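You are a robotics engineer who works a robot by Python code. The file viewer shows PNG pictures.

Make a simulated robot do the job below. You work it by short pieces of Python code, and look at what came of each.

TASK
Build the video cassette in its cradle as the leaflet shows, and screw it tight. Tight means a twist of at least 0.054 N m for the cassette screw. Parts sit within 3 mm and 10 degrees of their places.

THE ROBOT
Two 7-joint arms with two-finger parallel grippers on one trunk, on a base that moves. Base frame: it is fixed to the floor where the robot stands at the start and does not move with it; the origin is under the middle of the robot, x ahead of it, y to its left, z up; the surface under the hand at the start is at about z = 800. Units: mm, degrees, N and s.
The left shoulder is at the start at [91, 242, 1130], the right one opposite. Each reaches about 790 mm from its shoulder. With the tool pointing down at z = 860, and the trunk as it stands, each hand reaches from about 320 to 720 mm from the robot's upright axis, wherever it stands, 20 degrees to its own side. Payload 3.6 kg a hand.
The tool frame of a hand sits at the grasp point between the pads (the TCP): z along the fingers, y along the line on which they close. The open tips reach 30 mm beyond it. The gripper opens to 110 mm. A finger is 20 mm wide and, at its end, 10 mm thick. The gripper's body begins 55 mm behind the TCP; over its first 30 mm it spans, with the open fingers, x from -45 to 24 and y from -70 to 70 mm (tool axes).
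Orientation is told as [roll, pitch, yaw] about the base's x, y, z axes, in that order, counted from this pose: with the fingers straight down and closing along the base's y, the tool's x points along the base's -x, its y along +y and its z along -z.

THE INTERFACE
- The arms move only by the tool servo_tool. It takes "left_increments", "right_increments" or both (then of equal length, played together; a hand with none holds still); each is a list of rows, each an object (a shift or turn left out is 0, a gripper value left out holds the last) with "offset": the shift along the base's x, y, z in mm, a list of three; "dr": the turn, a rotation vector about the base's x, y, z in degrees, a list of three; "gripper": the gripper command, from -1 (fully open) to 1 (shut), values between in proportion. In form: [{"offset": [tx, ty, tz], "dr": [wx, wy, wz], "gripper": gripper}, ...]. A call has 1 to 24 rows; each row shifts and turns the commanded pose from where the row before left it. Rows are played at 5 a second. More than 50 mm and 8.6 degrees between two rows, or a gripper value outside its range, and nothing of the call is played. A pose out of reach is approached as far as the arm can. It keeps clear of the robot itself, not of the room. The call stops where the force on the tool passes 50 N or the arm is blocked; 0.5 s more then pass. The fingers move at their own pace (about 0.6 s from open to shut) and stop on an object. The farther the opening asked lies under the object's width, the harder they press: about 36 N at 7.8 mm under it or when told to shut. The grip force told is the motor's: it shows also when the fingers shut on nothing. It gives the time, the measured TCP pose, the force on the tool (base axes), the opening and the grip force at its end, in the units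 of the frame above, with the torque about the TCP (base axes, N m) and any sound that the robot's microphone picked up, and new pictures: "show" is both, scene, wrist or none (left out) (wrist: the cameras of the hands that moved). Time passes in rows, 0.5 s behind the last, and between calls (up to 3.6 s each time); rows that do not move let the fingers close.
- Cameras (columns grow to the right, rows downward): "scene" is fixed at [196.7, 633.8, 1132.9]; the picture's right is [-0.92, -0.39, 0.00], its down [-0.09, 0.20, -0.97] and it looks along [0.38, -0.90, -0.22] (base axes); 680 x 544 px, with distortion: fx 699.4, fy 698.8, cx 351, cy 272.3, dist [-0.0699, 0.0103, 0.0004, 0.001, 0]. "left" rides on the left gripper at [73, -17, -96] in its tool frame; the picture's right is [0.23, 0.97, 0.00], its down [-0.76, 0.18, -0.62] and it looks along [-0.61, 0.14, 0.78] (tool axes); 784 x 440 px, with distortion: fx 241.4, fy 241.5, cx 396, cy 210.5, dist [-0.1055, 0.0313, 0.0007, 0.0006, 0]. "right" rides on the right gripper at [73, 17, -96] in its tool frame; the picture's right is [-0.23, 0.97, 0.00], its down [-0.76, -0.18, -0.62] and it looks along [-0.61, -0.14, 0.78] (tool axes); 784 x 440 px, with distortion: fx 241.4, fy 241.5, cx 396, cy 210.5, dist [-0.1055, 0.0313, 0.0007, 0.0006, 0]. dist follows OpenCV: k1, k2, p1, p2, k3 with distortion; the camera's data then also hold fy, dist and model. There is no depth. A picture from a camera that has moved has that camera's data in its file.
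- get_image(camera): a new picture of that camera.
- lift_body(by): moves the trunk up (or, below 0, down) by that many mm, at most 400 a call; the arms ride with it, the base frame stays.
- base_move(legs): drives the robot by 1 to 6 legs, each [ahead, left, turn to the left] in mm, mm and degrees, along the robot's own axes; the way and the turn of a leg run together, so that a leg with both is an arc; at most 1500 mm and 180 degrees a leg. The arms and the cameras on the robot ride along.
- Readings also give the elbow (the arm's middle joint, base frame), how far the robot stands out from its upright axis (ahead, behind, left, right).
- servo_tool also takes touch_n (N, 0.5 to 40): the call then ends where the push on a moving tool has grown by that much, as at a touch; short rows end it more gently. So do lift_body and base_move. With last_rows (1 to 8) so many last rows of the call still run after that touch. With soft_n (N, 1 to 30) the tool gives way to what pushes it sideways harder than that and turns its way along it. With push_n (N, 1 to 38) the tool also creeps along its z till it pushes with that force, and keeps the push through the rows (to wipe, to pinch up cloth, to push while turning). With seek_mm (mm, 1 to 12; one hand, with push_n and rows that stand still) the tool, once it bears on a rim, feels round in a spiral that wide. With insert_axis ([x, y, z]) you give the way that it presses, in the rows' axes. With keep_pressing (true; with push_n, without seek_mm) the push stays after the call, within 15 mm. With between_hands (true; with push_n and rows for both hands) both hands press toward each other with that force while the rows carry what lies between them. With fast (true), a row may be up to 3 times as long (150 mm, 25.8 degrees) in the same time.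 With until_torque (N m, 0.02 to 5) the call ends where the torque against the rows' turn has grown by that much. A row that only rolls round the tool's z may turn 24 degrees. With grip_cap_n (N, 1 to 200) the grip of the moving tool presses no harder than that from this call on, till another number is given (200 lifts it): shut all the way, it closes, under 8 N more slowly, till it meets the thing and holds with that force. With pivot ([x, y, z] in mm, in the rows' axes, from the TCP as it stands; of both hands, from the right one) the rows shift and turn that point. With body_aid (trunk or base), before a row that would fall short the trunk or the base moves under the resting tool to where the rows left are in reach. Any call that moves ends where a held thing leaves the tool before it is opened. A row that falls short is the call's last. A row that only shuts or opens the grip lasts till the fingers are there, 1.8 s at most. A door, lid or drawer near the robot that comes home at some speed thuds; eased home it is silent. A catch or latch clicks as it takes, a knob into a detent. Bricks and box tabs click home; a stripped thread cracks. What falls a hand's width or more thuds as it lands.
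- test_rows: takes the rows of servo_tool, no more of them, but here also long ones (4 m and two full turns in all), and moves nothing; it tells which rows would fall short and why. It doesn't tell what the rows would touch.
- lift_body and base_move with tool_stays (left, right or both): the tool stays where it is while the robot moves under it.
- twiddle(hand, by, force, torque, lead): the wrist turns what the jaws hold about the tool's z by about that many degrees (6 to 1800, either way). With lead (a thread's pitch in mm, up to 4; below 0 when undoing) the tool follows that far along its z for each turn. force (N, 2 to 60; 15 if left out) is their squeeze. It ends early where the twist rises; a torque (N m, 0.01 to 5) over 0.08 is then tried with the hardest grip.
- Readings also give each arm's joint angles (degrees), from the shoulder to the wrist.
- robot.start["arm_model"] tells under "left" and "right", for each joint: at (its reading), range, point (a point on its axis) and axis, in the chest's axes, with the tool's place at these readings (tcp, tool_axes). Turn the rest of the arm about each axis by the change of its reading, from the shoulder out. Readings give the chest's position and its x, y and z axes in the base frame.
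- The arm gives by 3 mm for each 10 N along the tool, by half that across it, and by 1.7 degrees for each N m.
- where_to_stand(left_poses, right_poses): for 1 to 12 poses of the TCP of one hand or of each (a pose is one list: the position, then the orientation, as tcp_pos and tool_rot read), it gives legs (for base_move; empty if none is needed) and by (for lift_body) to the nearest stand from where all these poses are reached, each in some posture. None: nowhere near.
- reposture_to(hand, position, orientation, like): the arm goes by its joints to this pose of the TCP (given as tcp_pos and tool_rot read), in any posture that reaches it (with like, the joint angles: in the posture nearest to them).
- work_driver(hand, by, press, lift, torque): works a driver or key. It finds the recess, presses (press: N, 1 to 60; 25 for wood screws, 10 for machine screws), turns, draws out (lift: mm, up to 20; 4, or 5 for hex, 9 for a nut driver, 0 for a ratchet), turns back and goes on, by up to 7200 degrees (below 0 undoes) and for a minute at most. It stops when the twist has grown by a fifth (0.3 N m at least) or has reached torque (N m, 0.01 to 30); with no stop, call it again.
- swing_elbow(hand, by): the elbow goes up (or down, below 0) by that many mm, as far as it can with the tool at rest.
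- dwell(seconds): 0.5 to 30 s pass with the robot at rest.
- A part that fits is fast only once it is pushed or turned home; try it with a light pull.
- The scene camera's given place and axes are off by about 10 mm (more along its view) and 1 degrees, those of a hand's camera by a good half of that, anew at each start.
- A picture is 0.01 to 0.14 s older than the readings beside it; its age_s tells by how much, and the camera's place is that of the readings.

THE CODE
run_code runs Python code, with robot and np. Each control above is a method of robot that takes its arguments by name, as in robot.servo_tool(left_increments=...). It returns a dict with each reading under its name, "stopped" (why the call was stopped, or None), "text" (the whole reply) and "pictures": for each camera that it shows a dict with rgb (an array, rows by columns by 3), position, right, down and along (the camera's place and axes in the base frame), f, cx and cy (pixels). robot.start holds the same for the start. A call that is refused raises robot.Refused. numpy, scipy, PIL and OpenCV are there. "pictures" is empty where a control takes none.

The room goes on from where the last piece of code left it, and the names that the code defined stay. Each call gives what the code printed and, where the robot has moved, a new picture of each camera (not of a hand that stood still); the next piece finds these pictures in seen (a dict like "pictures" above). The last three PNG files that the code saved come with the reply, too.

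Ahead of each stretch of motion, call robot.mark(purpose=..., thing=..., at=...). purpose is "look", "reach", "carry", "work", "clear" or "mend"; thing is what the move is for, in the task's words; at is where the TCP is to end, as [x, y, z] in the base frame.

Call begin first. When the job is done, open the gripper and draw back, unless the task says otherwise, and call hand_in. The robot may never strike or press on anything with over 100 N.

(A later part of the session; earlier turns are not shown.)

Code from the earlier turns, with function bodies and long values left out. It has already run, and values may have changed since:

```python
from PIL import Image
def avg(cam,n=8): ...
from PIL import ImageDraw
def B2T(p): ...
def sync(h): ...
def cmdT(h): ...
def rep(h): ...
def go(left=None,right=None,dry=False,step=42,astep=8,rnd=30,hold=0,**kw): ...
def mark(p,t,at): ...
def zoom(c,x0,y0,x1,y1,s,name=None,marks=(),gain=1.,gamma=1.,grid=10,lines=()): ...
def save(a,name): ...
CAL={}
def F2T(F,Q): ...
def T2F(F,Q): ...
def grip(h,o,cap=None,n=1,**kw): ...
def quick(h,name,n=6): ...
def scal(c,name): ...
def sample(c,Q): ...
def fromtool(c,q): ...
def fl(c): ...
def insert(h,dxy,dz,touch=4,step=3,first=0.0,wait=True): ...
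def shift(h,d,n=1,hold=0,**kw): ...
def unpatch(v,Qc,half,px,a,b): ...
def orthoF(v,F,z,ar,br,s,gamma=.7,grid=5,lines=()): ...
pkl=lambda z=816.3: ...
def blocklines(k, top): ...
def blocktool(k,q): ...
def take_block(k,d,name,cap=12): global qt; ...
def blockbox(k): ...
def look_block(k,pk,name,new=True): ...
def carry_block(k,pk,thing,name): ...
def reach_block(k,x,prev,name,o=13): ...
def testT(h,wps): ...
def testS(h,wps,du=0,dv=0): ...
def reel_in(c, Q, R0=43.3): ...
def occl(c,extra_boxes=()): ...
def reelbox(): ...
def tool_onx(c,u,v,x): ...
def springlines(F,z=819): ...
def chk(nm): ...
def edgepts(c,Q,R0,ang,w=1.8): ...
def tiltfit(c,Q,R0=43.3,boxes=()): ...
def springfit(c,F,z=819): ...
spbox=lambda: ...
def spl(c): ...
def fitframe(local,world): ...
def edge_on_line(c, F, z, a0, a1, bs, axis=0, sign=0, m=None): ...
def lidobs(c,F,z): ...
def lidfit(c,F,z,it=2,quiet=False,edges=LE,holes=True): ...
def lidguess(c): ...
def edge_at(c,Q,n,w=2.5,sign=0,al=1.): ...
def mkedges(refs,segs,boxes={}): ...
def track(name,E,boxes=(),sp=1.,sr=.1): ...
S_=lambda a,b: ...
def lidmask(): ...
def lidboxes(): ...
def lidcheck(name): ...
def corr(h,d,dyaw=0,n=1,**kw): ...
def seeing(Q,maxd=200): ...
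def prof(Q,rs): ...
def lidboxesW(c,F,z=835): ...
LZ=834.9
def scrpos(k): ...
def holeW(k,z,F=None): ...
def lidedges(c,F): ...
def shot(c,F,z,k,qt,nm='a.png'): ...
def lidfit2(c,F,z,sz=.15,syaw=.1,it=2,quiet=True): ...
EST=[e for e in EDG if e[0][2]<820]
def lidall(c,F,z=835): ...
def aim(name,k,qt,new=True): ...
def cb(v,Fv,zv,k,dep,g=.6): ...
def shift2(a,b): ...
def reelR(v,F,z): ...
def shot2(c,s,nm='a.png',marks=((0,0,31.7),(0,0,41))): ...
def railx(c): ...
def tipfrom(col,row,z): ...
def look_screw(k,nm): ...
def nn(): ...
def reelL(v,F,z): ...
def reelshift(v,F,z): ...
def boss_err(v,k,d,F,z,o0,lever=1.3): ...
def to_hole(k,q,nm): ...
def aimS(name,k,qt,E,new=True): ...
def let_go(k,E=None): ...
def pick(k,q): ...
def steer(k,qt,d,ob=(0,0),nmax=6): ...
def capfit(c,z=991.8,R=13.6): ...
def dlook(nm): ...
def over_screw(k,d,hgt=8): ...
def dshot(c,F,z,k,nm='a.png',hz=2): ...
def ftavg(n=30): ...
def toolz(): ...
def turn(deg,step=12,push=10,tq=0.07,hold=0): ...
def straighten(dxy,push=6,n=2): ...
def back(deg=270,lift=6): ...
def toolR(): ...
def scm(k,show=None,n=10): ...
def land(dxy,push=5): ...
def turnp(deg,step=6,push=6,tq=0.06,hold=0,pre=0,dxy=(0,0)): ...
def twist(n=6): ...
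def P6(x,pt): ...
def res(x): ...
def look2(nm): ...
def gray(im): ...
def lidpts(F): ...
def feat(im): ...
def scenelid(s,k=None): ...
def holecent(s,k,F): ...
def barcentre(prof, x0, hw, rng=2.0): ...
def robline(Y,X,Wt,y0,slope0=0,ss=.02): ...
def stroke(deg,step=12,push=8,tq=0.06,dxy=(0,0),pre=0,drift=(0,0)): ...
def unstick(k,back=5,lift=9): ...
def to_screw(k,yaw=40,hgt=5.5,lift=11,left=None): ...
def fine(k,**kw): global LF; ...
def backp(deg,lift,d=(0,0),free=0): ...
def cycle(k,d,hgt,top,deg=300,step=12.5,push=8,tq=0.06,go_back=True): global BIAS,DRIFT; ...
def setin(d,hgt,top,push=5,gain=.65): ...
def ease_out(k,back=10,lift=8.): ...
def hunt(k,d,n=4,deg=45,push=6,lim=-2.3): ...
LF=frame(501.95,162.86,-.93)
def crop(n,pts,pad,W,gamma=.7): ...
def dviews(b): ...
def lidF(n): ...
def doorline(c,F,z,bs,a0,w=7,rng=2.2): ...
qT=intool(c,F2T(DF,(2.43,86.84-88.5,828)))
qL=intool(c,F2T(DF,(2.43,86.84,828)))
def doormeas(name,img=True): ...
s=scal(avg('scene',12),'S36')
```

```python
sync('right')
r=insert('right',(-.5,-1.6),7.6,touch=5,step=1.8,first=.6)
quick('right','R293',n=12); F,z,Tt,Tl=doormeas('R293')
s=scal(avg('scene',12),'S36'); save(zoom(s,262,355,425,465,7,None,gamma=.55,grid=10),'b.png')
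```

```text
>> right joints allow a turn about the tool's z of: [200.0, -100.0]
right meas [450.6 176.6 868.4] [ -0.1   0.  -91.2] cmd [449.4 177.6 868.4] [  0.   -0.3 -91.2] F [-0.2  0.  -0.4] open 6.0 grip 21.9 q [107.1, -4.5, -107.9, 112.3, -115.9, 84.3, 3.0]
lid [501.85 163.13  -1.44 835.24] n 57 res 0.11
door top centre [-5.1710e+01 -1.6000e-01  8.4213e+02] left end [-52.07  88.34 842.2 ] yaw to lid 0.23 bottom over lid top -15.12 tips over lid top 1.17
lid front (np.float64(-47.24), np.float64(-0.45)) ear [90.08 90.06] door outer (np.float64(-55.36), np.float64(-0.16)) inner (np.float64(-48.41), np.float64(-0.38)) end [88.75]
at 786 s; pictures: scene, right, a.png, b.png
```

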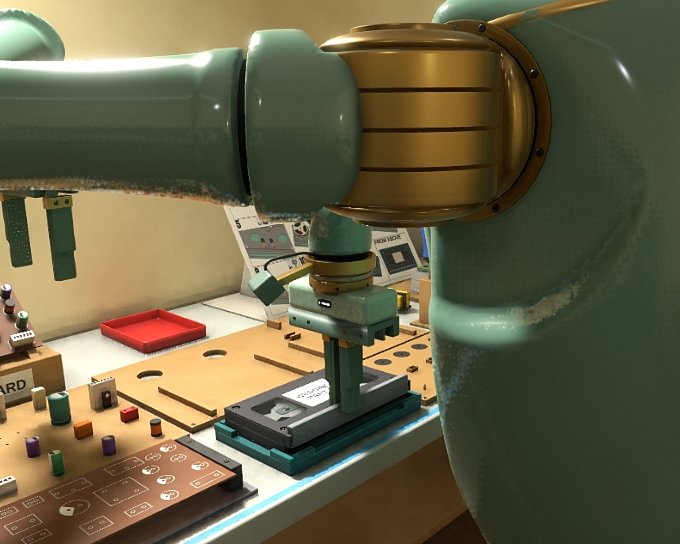

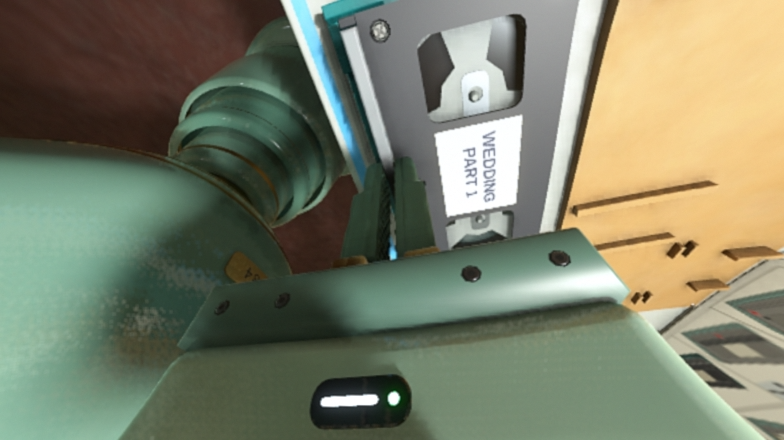

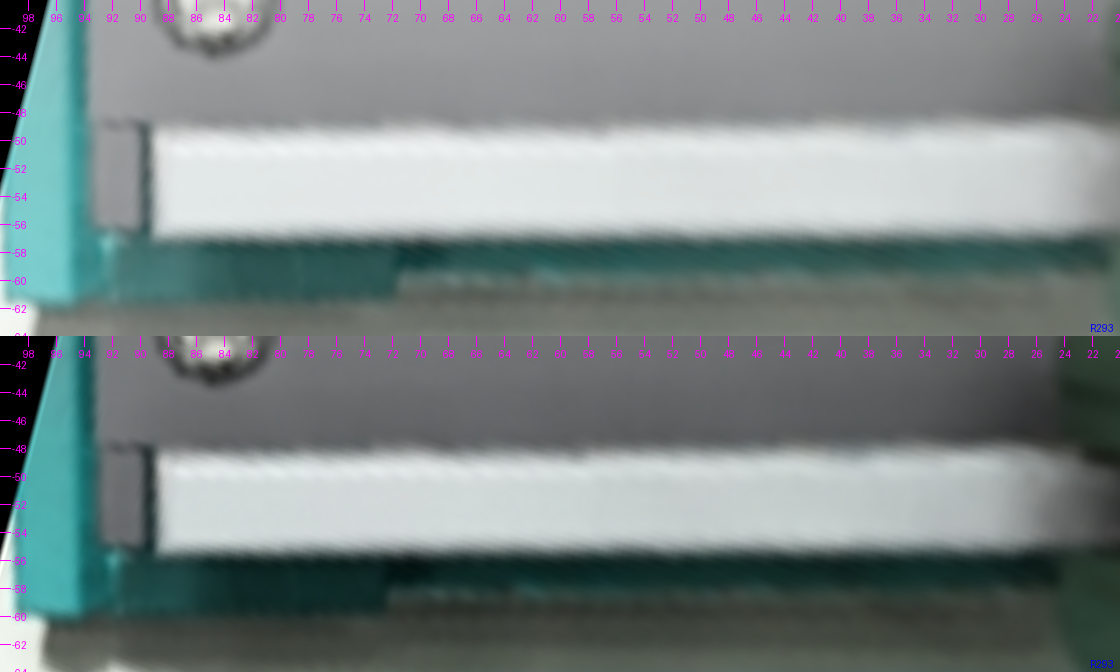

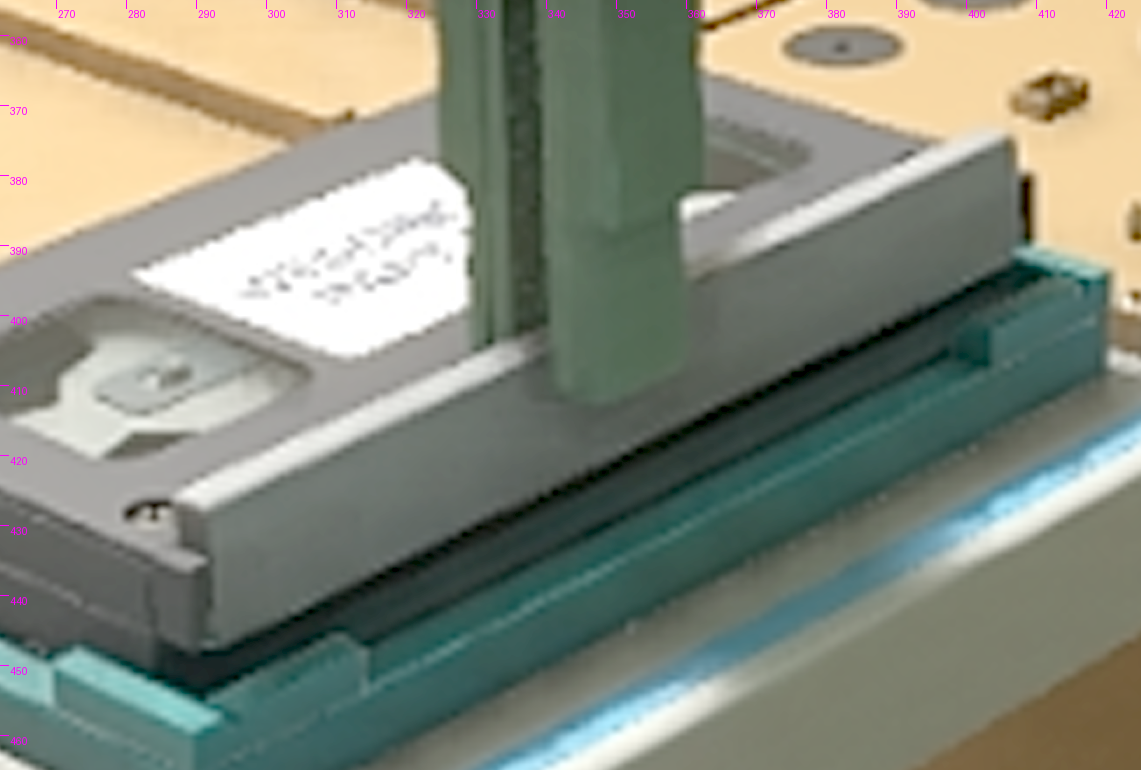

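```python
sync('right')
r=shift('right',(-.4,0,-.7),n=1,touch_n=4)
r=grip('right',10.5,n=3); print([l for l in r['text'].split('\n') if not l.startswith(('time','left','right_','right j','trunk','robot x','stands','chest'))])
quick('right','R294',n=12); c=CAL['R294']; F,z=lidfit2(c,LF,LZ,sz=.5,syaw=.3,quiet=False)
save(orthoF('R294',F,z-1,(-64,-40),(20,100),14,gamma=.8,grid=2),'a.png')
s=scal(avg('scene',12),'S36'); save(zoom(s,262,355,425,465,7,None,gamma=.55,grid=10),'b.png')
```

```text
STOPPED stopped in row 1 (right hand): the force on the tool changed by as much as was asked; the commanded pose now lies on the row's line, as far along as the tool got
right meas [450.  176.9 868.1] [ -0.1   0.  -91.1] cmd [450.2 176.6 867.7] [ -0.1   0.  -91.2] F [-0.7 -0.   1.1] open 6.0 grip 22.0 q [107.1, -4.6, -107.9, 112.3, -116.0, 84.3, 3.0]
  >> right joints allow a turn about the tool's z of: [200.0, -100.0]
right meas [449.  177.8 867.4] [ -0.1   0.  -91.1] cmd [450.2 176.6 867.7] [ -0.1   0.  -91.2] F [0.4 0.7 1.4] open 9.9 grip 0.1 q [107.1, -4.5, -107.9, 112.4, -116.0, 84.2, 3.1]
[]
lid [502.17 163.67  -1.25 835.23] n 52 res 0.11
at 788 s; pictures: scene, right, a.png, b.png
```

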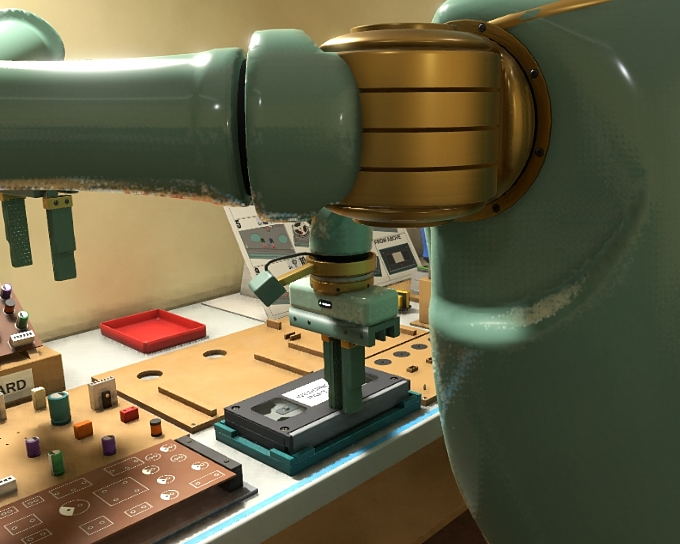

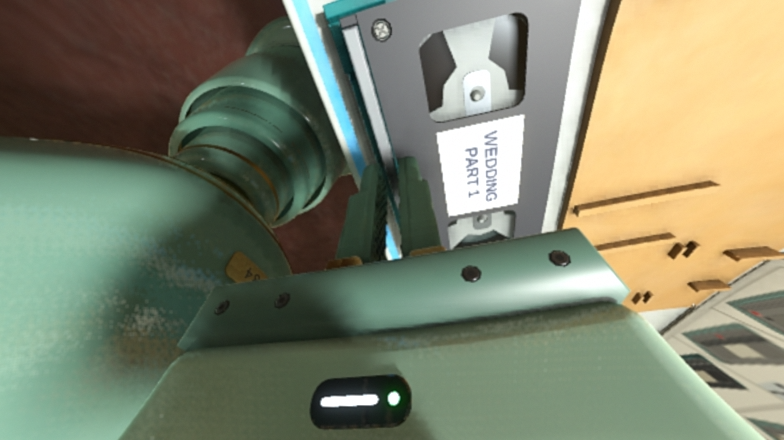

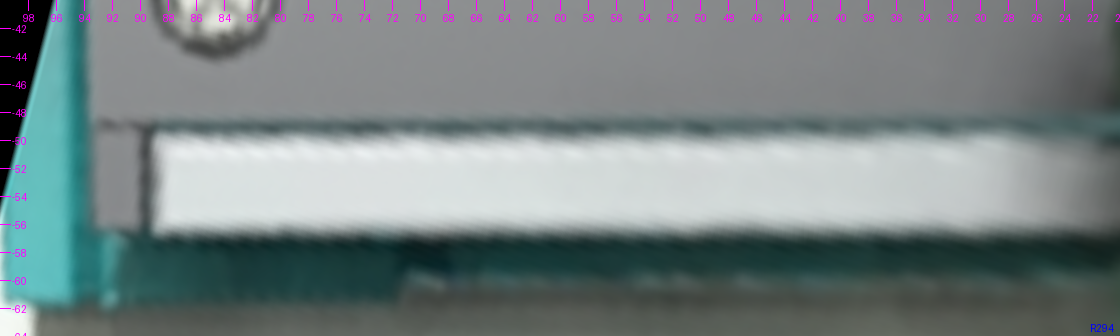

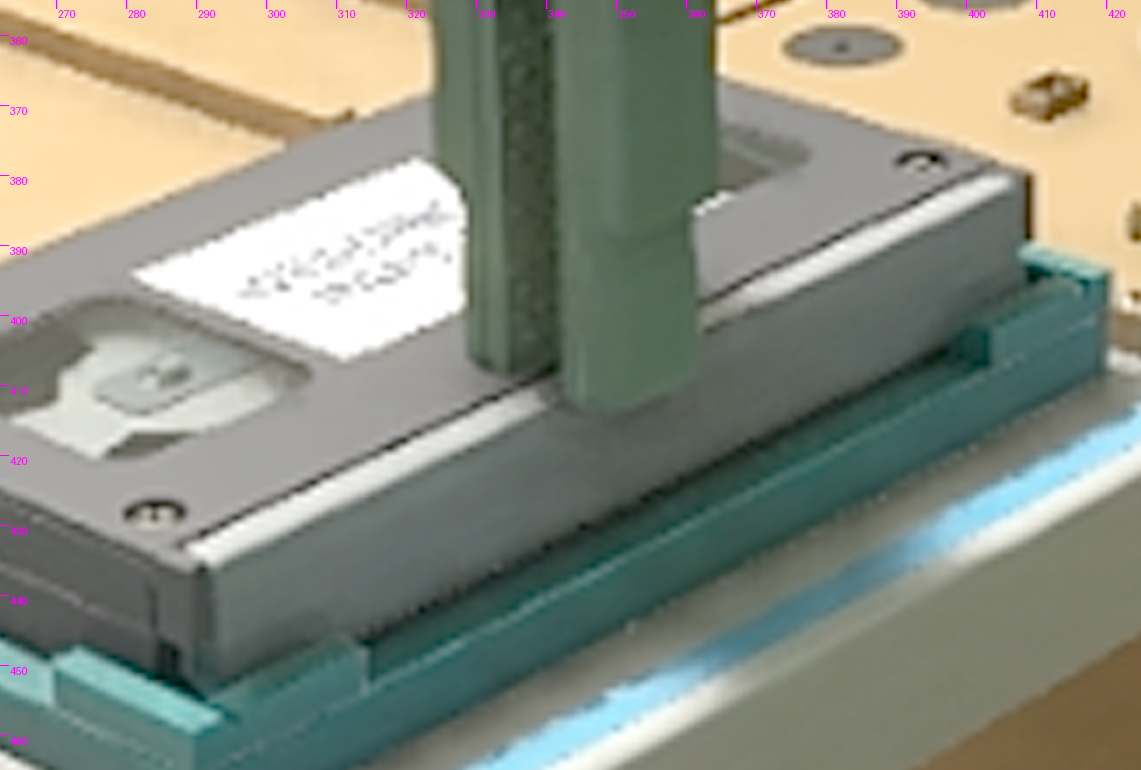

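```python
s=CAL['S36']; Fs=scenelid(s)[0]; print(Fs)
def vface(s,F,a,br,zr,sc=10,gamma=.5):
    B=br[1]-(np.arange(int((br[1]-br[0])*sc))+.5)/sc; Z=zr[1]-(np.arange(int((zr[1]-zr[0])*sc))+.5)/sc; Bm,Zm=np.meshgrid(B,Z)
    o,ok=sample(s,F2T(F,np.stack([np.full(Bm.shape,a),Bm,Zm],-1))); o=(np.clip(o/255,0,1)**gamma*255).astype(np.uint8); im=Image.fromarray(o); d=ImageDraw.Draw(im)
    for zz in range(int(zr[0]),int(zr[1]),2): y=(zr[1]-zz)*sc; d.line([(0,y),(10,y)],fill=(255,0,255)); d.text((12,y-5),str(zz),fill=(255,0,255))
    return np.array(im)
save(np.vstack([vface(CAL['S34'],LF,-56.4,(-98,98),(802,842),6.5),vface(s,Fs,-56.4,(-98,98),(802,842),6.5)]),'a.png')
save(np.hstack([zoom(CAL['S34'],275,422,310,460,16,None,gamma=.5,grid=5),zoom(s,275,422,310,460,16,None,gamma=.5,grid=5)]),'b.png')
sync('right'); p,_=cmdT('right'); print(testT('right',[((p[0]-13,p[1]-12,p[2]+3),(0,0,-91.1)),((p[0]-13,p[1]-12,p[2]-8),(0,0,-91.1))]))
```

```text
(array([501.91388828, 163.48218382,   0.        ]), np.float64(-0.9148556499605704))
every row is in reach
at 788 s; pictures: scene, a.png, b.png
```

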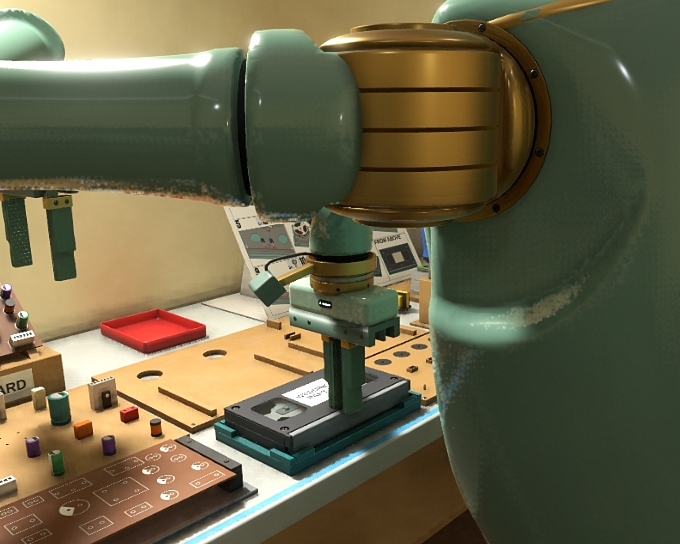

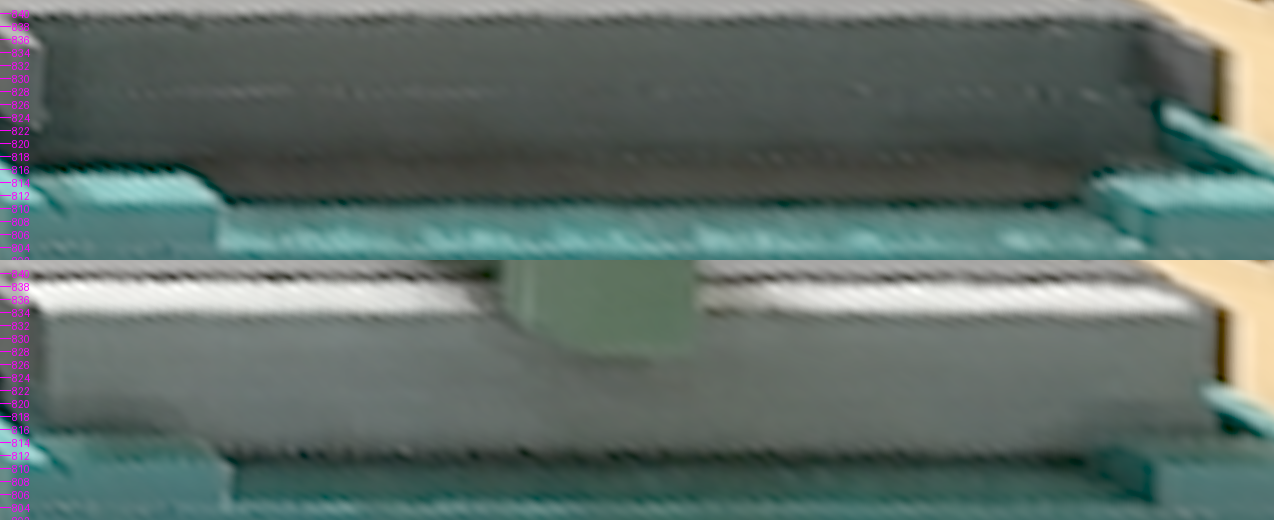

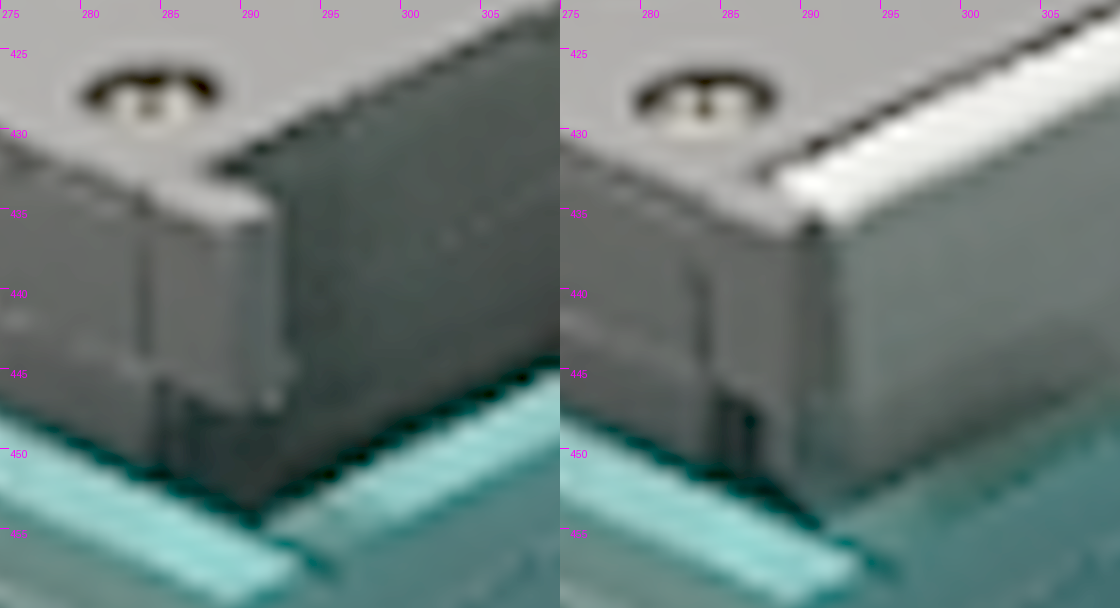

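```python
c=CAL['R294']; Pn=T2F(F,B2T(c['P'])); print(Pn)
du=-51.0-(Pn[0]+4.95+10); dv=-Pn[1]; print(du,dv)
sync('right'); p,_=cmdT('right'); mark('work','cassette door',(p[0]+du,p[1]+dv,866))
go(right=[(p+[0,0,3],None,None),(p+[du,dv,3],None,None)],step=9,rnd=2)
quick('right','R295',n=12); c=CAL['R295']; F,z=lidfit2(c,LF,LZ,sz=.5,syaw=.3,quiet=False); Pn=T2F(F,B2T(c['P'])); print(Pn,'back of finger',Pn[0]+14.95,'tips over lid',Pn[2]-31.7-z)
s=scal(avg('scene',12),'S37'); save(zoom(s,320,380,390,435,14,None,gamma=.55,grid=10),'b.png'); save(zoom(c,370,130,450,200,11,None,gamma=.6,grid=10),'a.png')
```

```text
[-52.66220993  11.96729132 867.73285388]
-13.287790072256733 -11.967291315059095
  >> right joints allow a turn about the tool's z of: [200.0, -80.0]
right meas [436.1 163.7 871.7] [ -0.1   0.  -91.1] cmd [435.7 165.8 870.4] [ -0.1   0.  -91.1] F [ 0.3 -0.1 -0.2] open 9.9 grip 0.1 q [107.7, -3.1, -107.6, 116.9, -117.0, 84.6, 6.0]
lid [501.92 163.82  -1.2  835.19] n 49 res 0.1
[-65.05335605  -1.13458341 872.55606309] back of finger -50.10335605060651 tips over lid 5.6691695374395294
at 790 s; pictures: scene, right, b.png, a.png
```

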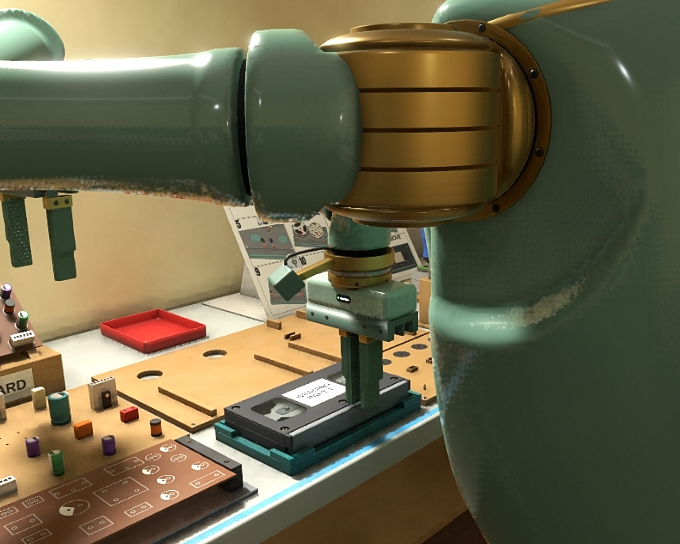

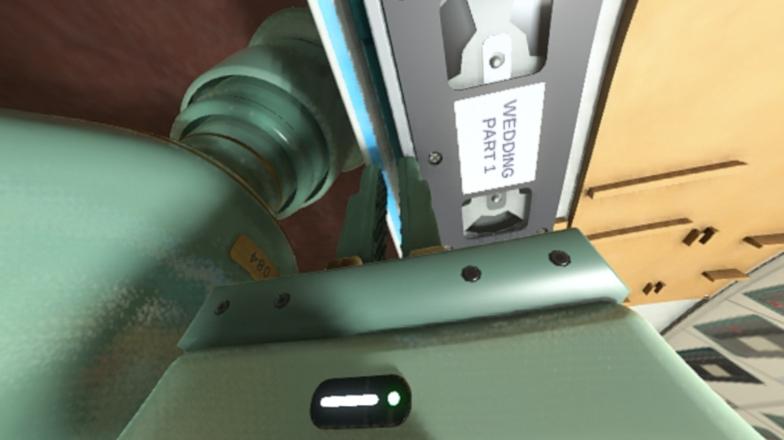

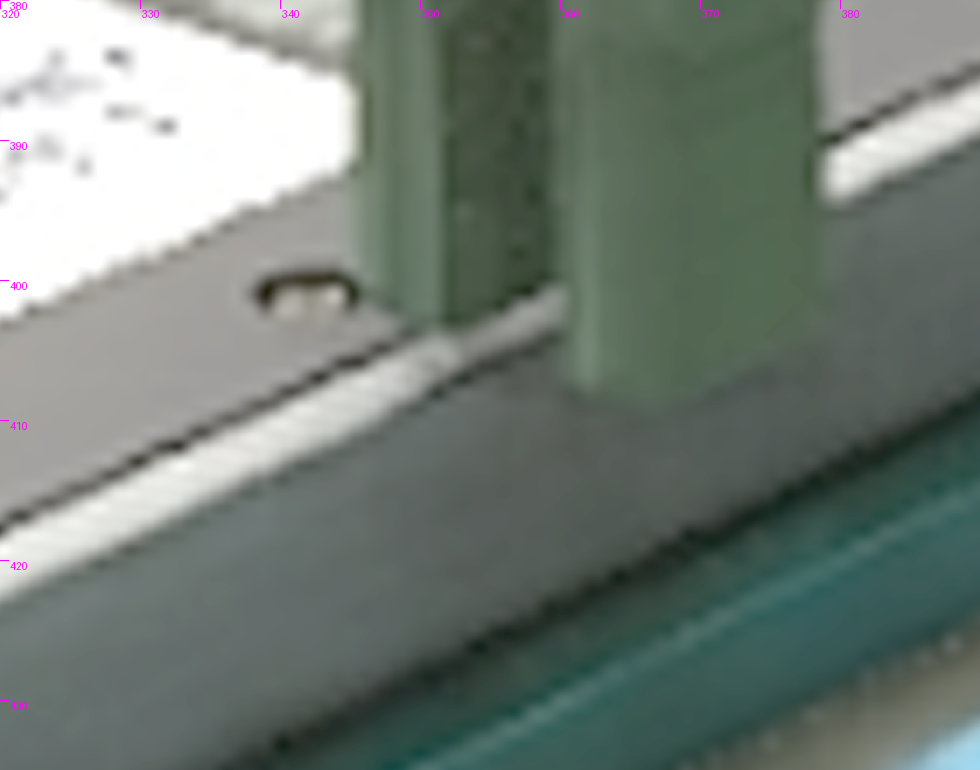

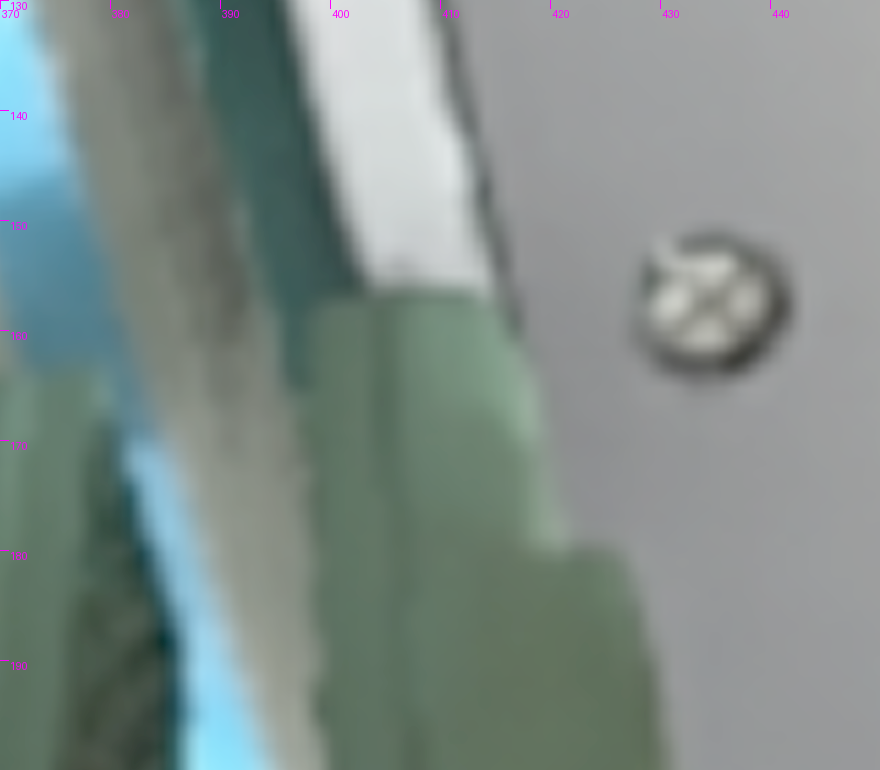

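```python
sync('right')
r=insert('right',(-.7,0),12,touch=12,step=1.6,first=2.5); print([l for l in r['text'].split('\n') if not l.startswith(('time','left','right_','right j','trunk','robot x','stands','chest'))])
quick('right','R296',n=12); c=CAL['R296']; F,z=lidfit2(c,LF,LZ,sz=.5,syaw=.3,quiet=False); Pn=T2F(F,B2T(c['P'])); print(Pn,'back of finger',Pn[0]+14.95,'tips over lid',Pn[2]-31.7-z)
s=scal(avg('scene',12),'S38'); save(zoom(s,320,380,390,435,14,None,gamma=.55,grid=10),'b.png')
save(np.vstack([vface(CAL['S37'],Fs,-56.4,(-98,98),(802,842),6.5),vface(s,Fs,-56.4,(-98,98),(802,842),6.5)]),'a.png')
```

```text
>> right joints allow a turn about the tool's z of: [200.0, -80.0]
  >> heard: snap
  >> stopped in row 6 (right hand): the force on the tool changed by as much as was asked; the commanded pose now lies on the row's line, as far along as the tool got
STOPPED stopped in row 6 (right hand): the force on the tool changed by as much as was asked; the commanded pose now lies on the row's line, as far along as the tool got
right meas [436.4 163.6 866.9] [  0.3  -0.2 -91.2] cmd [435.4 163.7 859.7] [ -0.1   0.  -91.1] F [ 0.9 -0.2  1.1] open 10.1 grip 0.6 q [107.3, -3.5, -108.2, 116.8, -117.8, 84.3, 6.8]
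['heard: snap', "stopped in row 6 (right hand): the force on the tool changed by as much as was asked; the commanded pose now lies on the row's line, as far along as the tool got"]
lid [501.22 162.82  -1.16 834.15] n 49 res 0.13
[-6.55863686e+01 -2.83350416e-01  8.66289707e+02] back of finger -50.63636856619003 tips over lid 0.43577017214067837
at 791 s; pictures: scene, right, b.png, a.png
```

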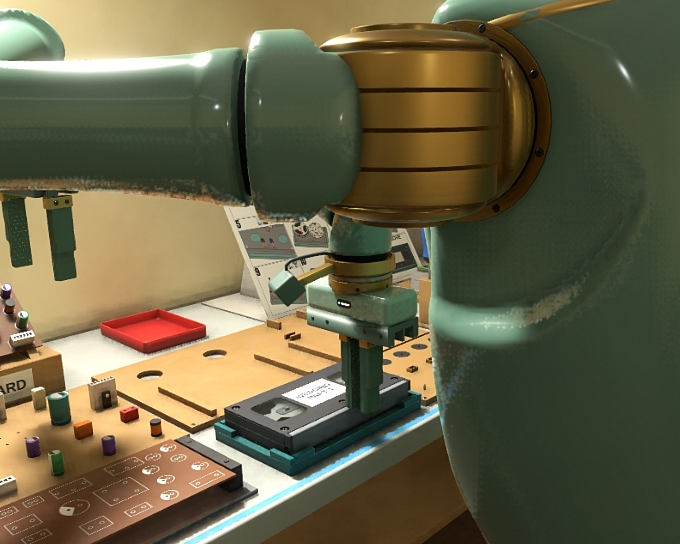

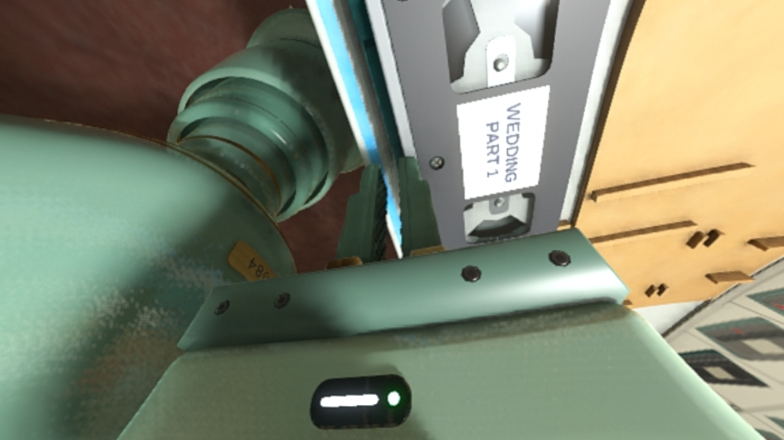

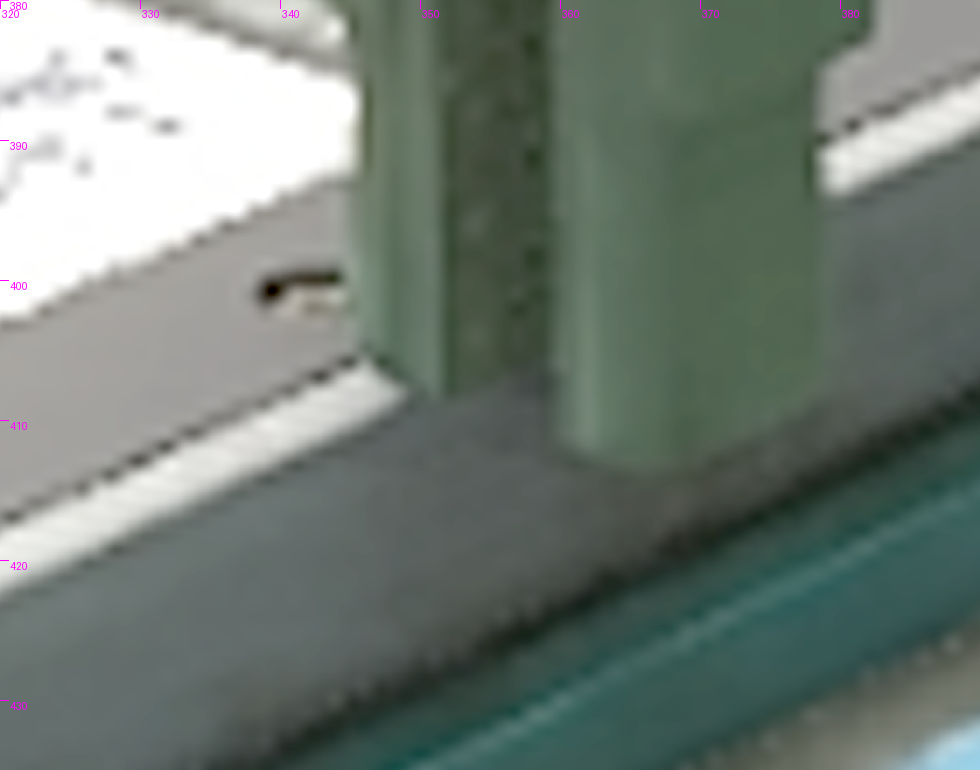

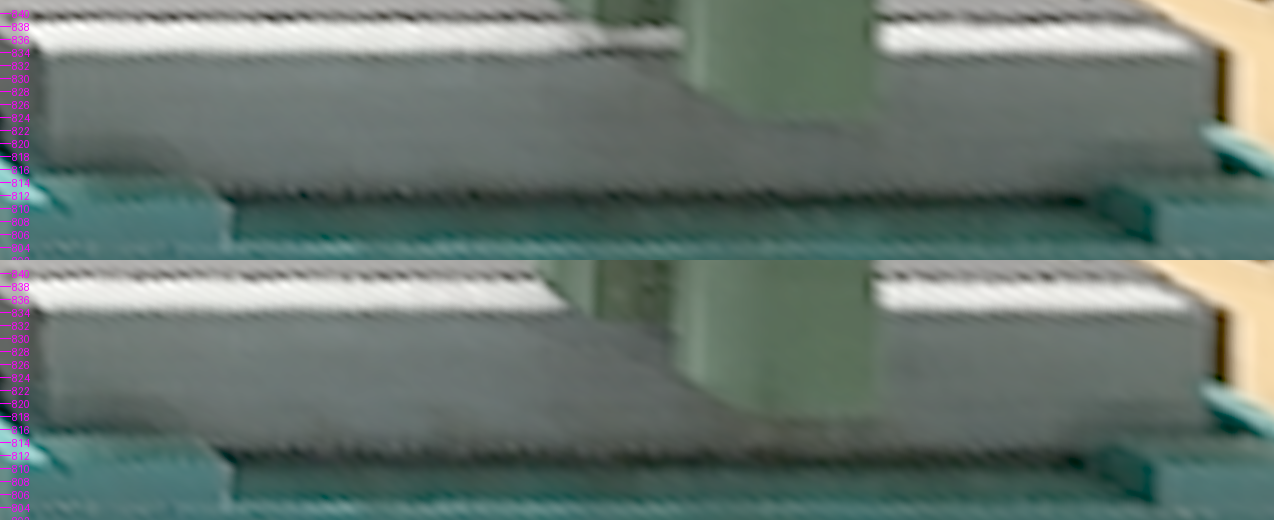

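```python
sync('right'); p,_=cmdT('right'); mark('clear','cassette door',(490,130,985))
go(right=[(p+[0,0,22],None,None),((470,145,940),None,90),((490,130,985),(0,0,-91),None)],rnd=12,step=30)
quick('right','R297',n=16); c=CAL['R297']; c=track('R297',EST,boxes=lidall(c,LF),sp=.6,sr=.08); F,z=lidfit2(c,LF,LZ,sz=.3,syaw=.3,quiet=False)
save(orthoF('R297',F,z,(-68,58),(-105,105),6,gamma=.75,grid=10),'a.png')
s=scal(avg('scene',16),'S39'); print(scenelid(s)[1]); save(zoom(s,205,335,430,480,5.5,None,gamma=.65,grid=0),'b.png')
S0i=CAL['S0']['rgb']; save(np.hstack([zoom(S0i,0,200,450,544,1.5,None,grid=0),zoom(s,0,200,450,544,1.5,None,grid=0)]),'c.png')
```

```text
>> right joints allow a turn about the tool's z of: [220.0, -160.0]
right meas [488.1 131.3 984.1] [  0.    0.1 -91.1] cmd [490. 130. 985.] [  0.   0. -91.] F [-0.9  0.   0.5] open 90.1 grip 0.0 q [120.4, 8.4, -97.9, 116.1, -102.6, 92.6, -11.9]
R297 pose [488.76 131.17 983.41] [-1.000e-02  9.000e-02 -9.104e+01] vs reading [ 0.79  0.62 -0.73] [ 0.01 -0.04 -0.  ] n 20 res 0.23
lid [501.88 163.55  -1.13 834.56] n 35 res 0.1
[501.7003508  163.5104374   -0.93207735]
at 793 s; pictures: scene, right, a.png, b.png, c.png
```

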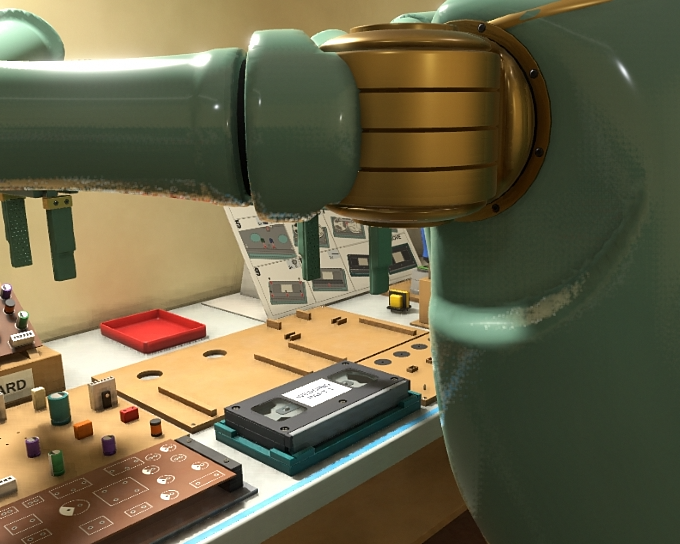

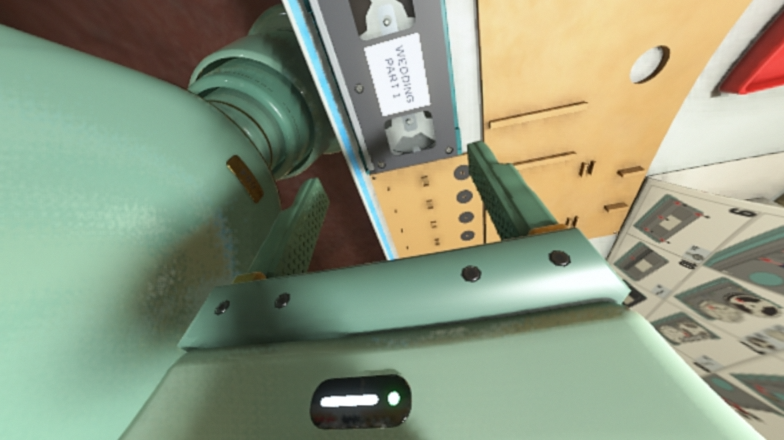

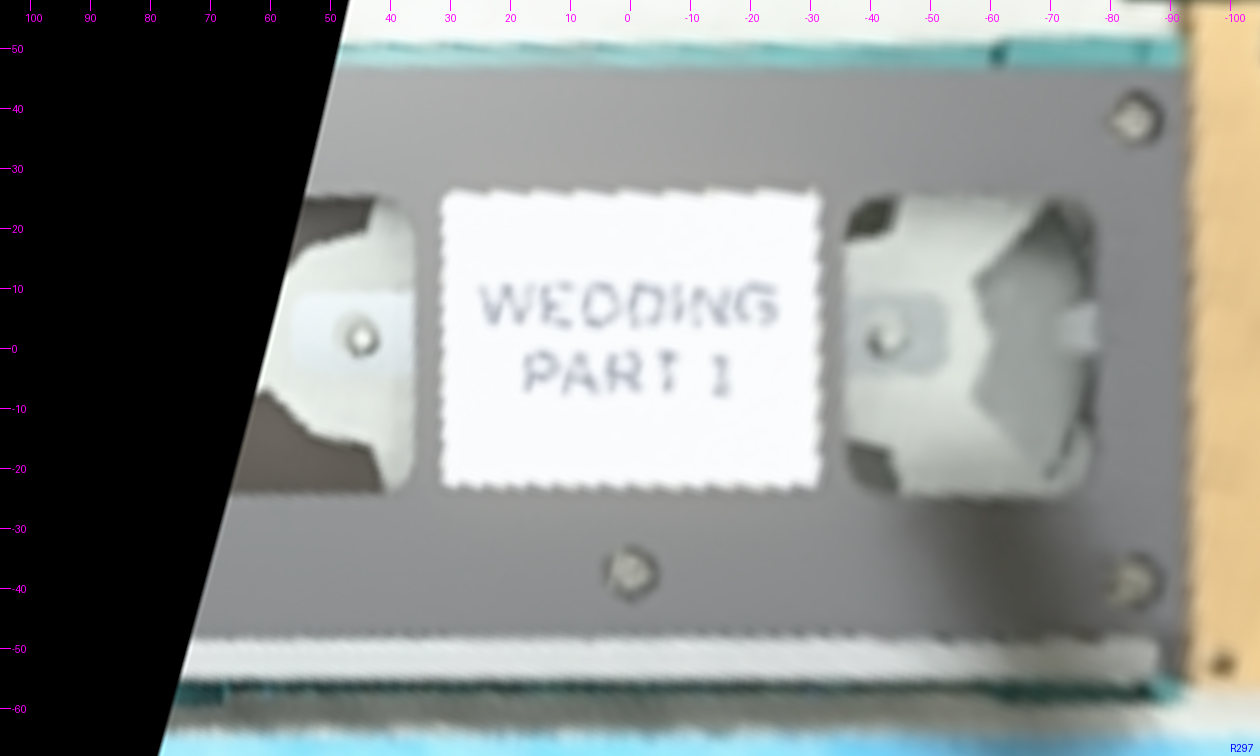

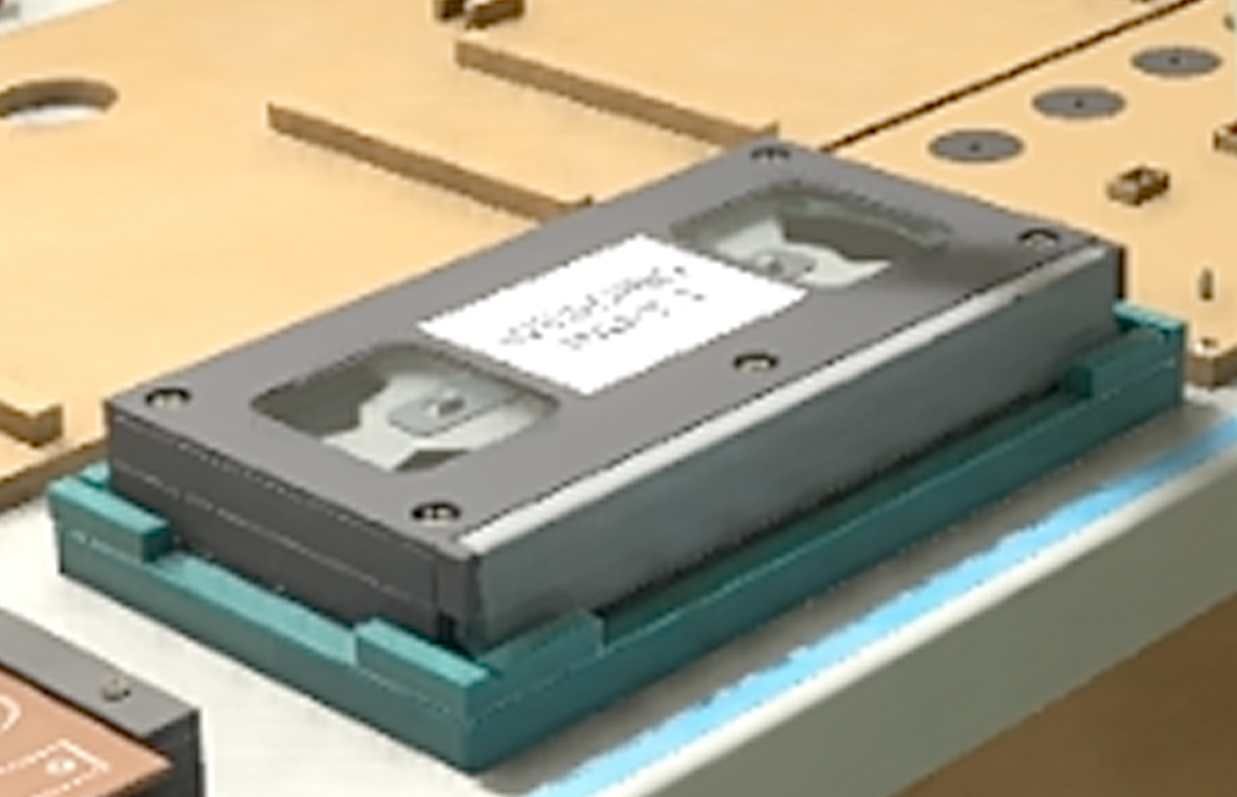

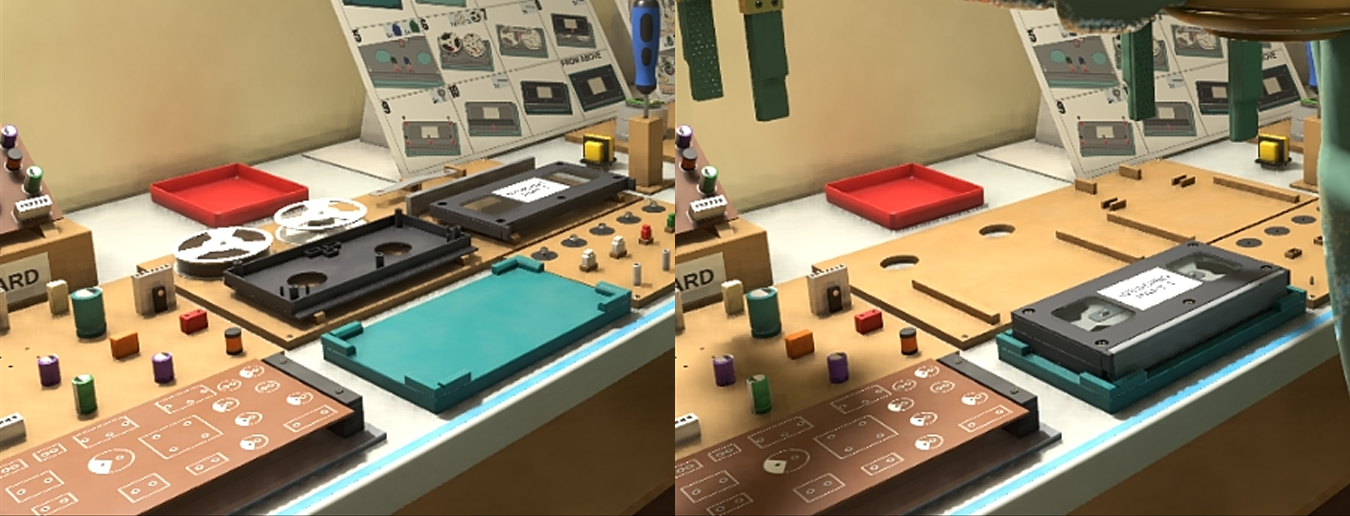

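```python
save(np.hstack([zoom(S0i,395,195,455,335,5,None,gamma=.8,grid=0),zoom(s,395,195,455,335,5,None,gamma=.8,grid=0)]),'a.png'); rep('left'); rep('right')
```

```text
left meas [ 711.2  360.8 1011.9] [  0.1  -0.2 -90.2] cmd [ 712.  360. 1012.] [  0.1  -0.2 -90.2] F [ 0.  -0.4  0. ] open 94.3 grip 0.0 q [102.4, 41.5, -78.3, 85.8, 135.5, -127.8, -0.3]
right meas [488.1 131.3 984.1] [  0.    0.1 -91.1] cmd [488.8 131.2 983.4] [ -0.    0.1 -91. ] F [-0.9  0.   0.5] open 90.1 grip 0.0 q [120.4, 8.4, -97.9, 116.1, -102.6, 92.6, -11.9]
at 793 s; pictures: a.png
```

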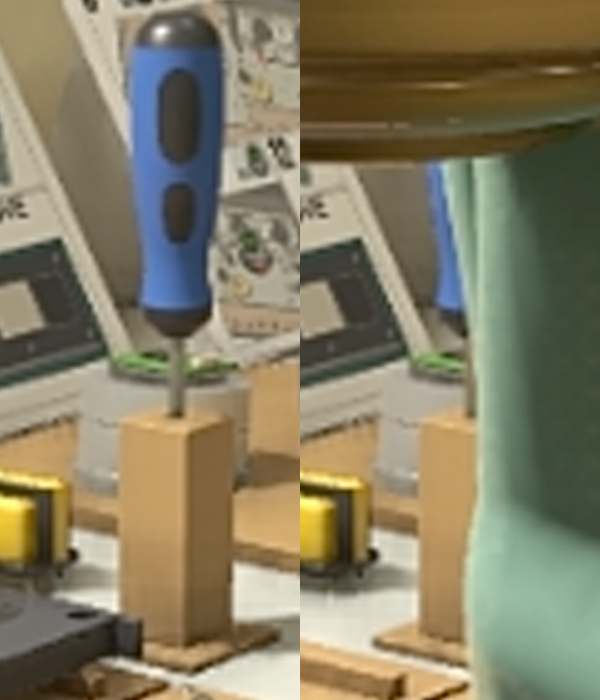

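Request:
hand_in()

```text
Handed in.
```

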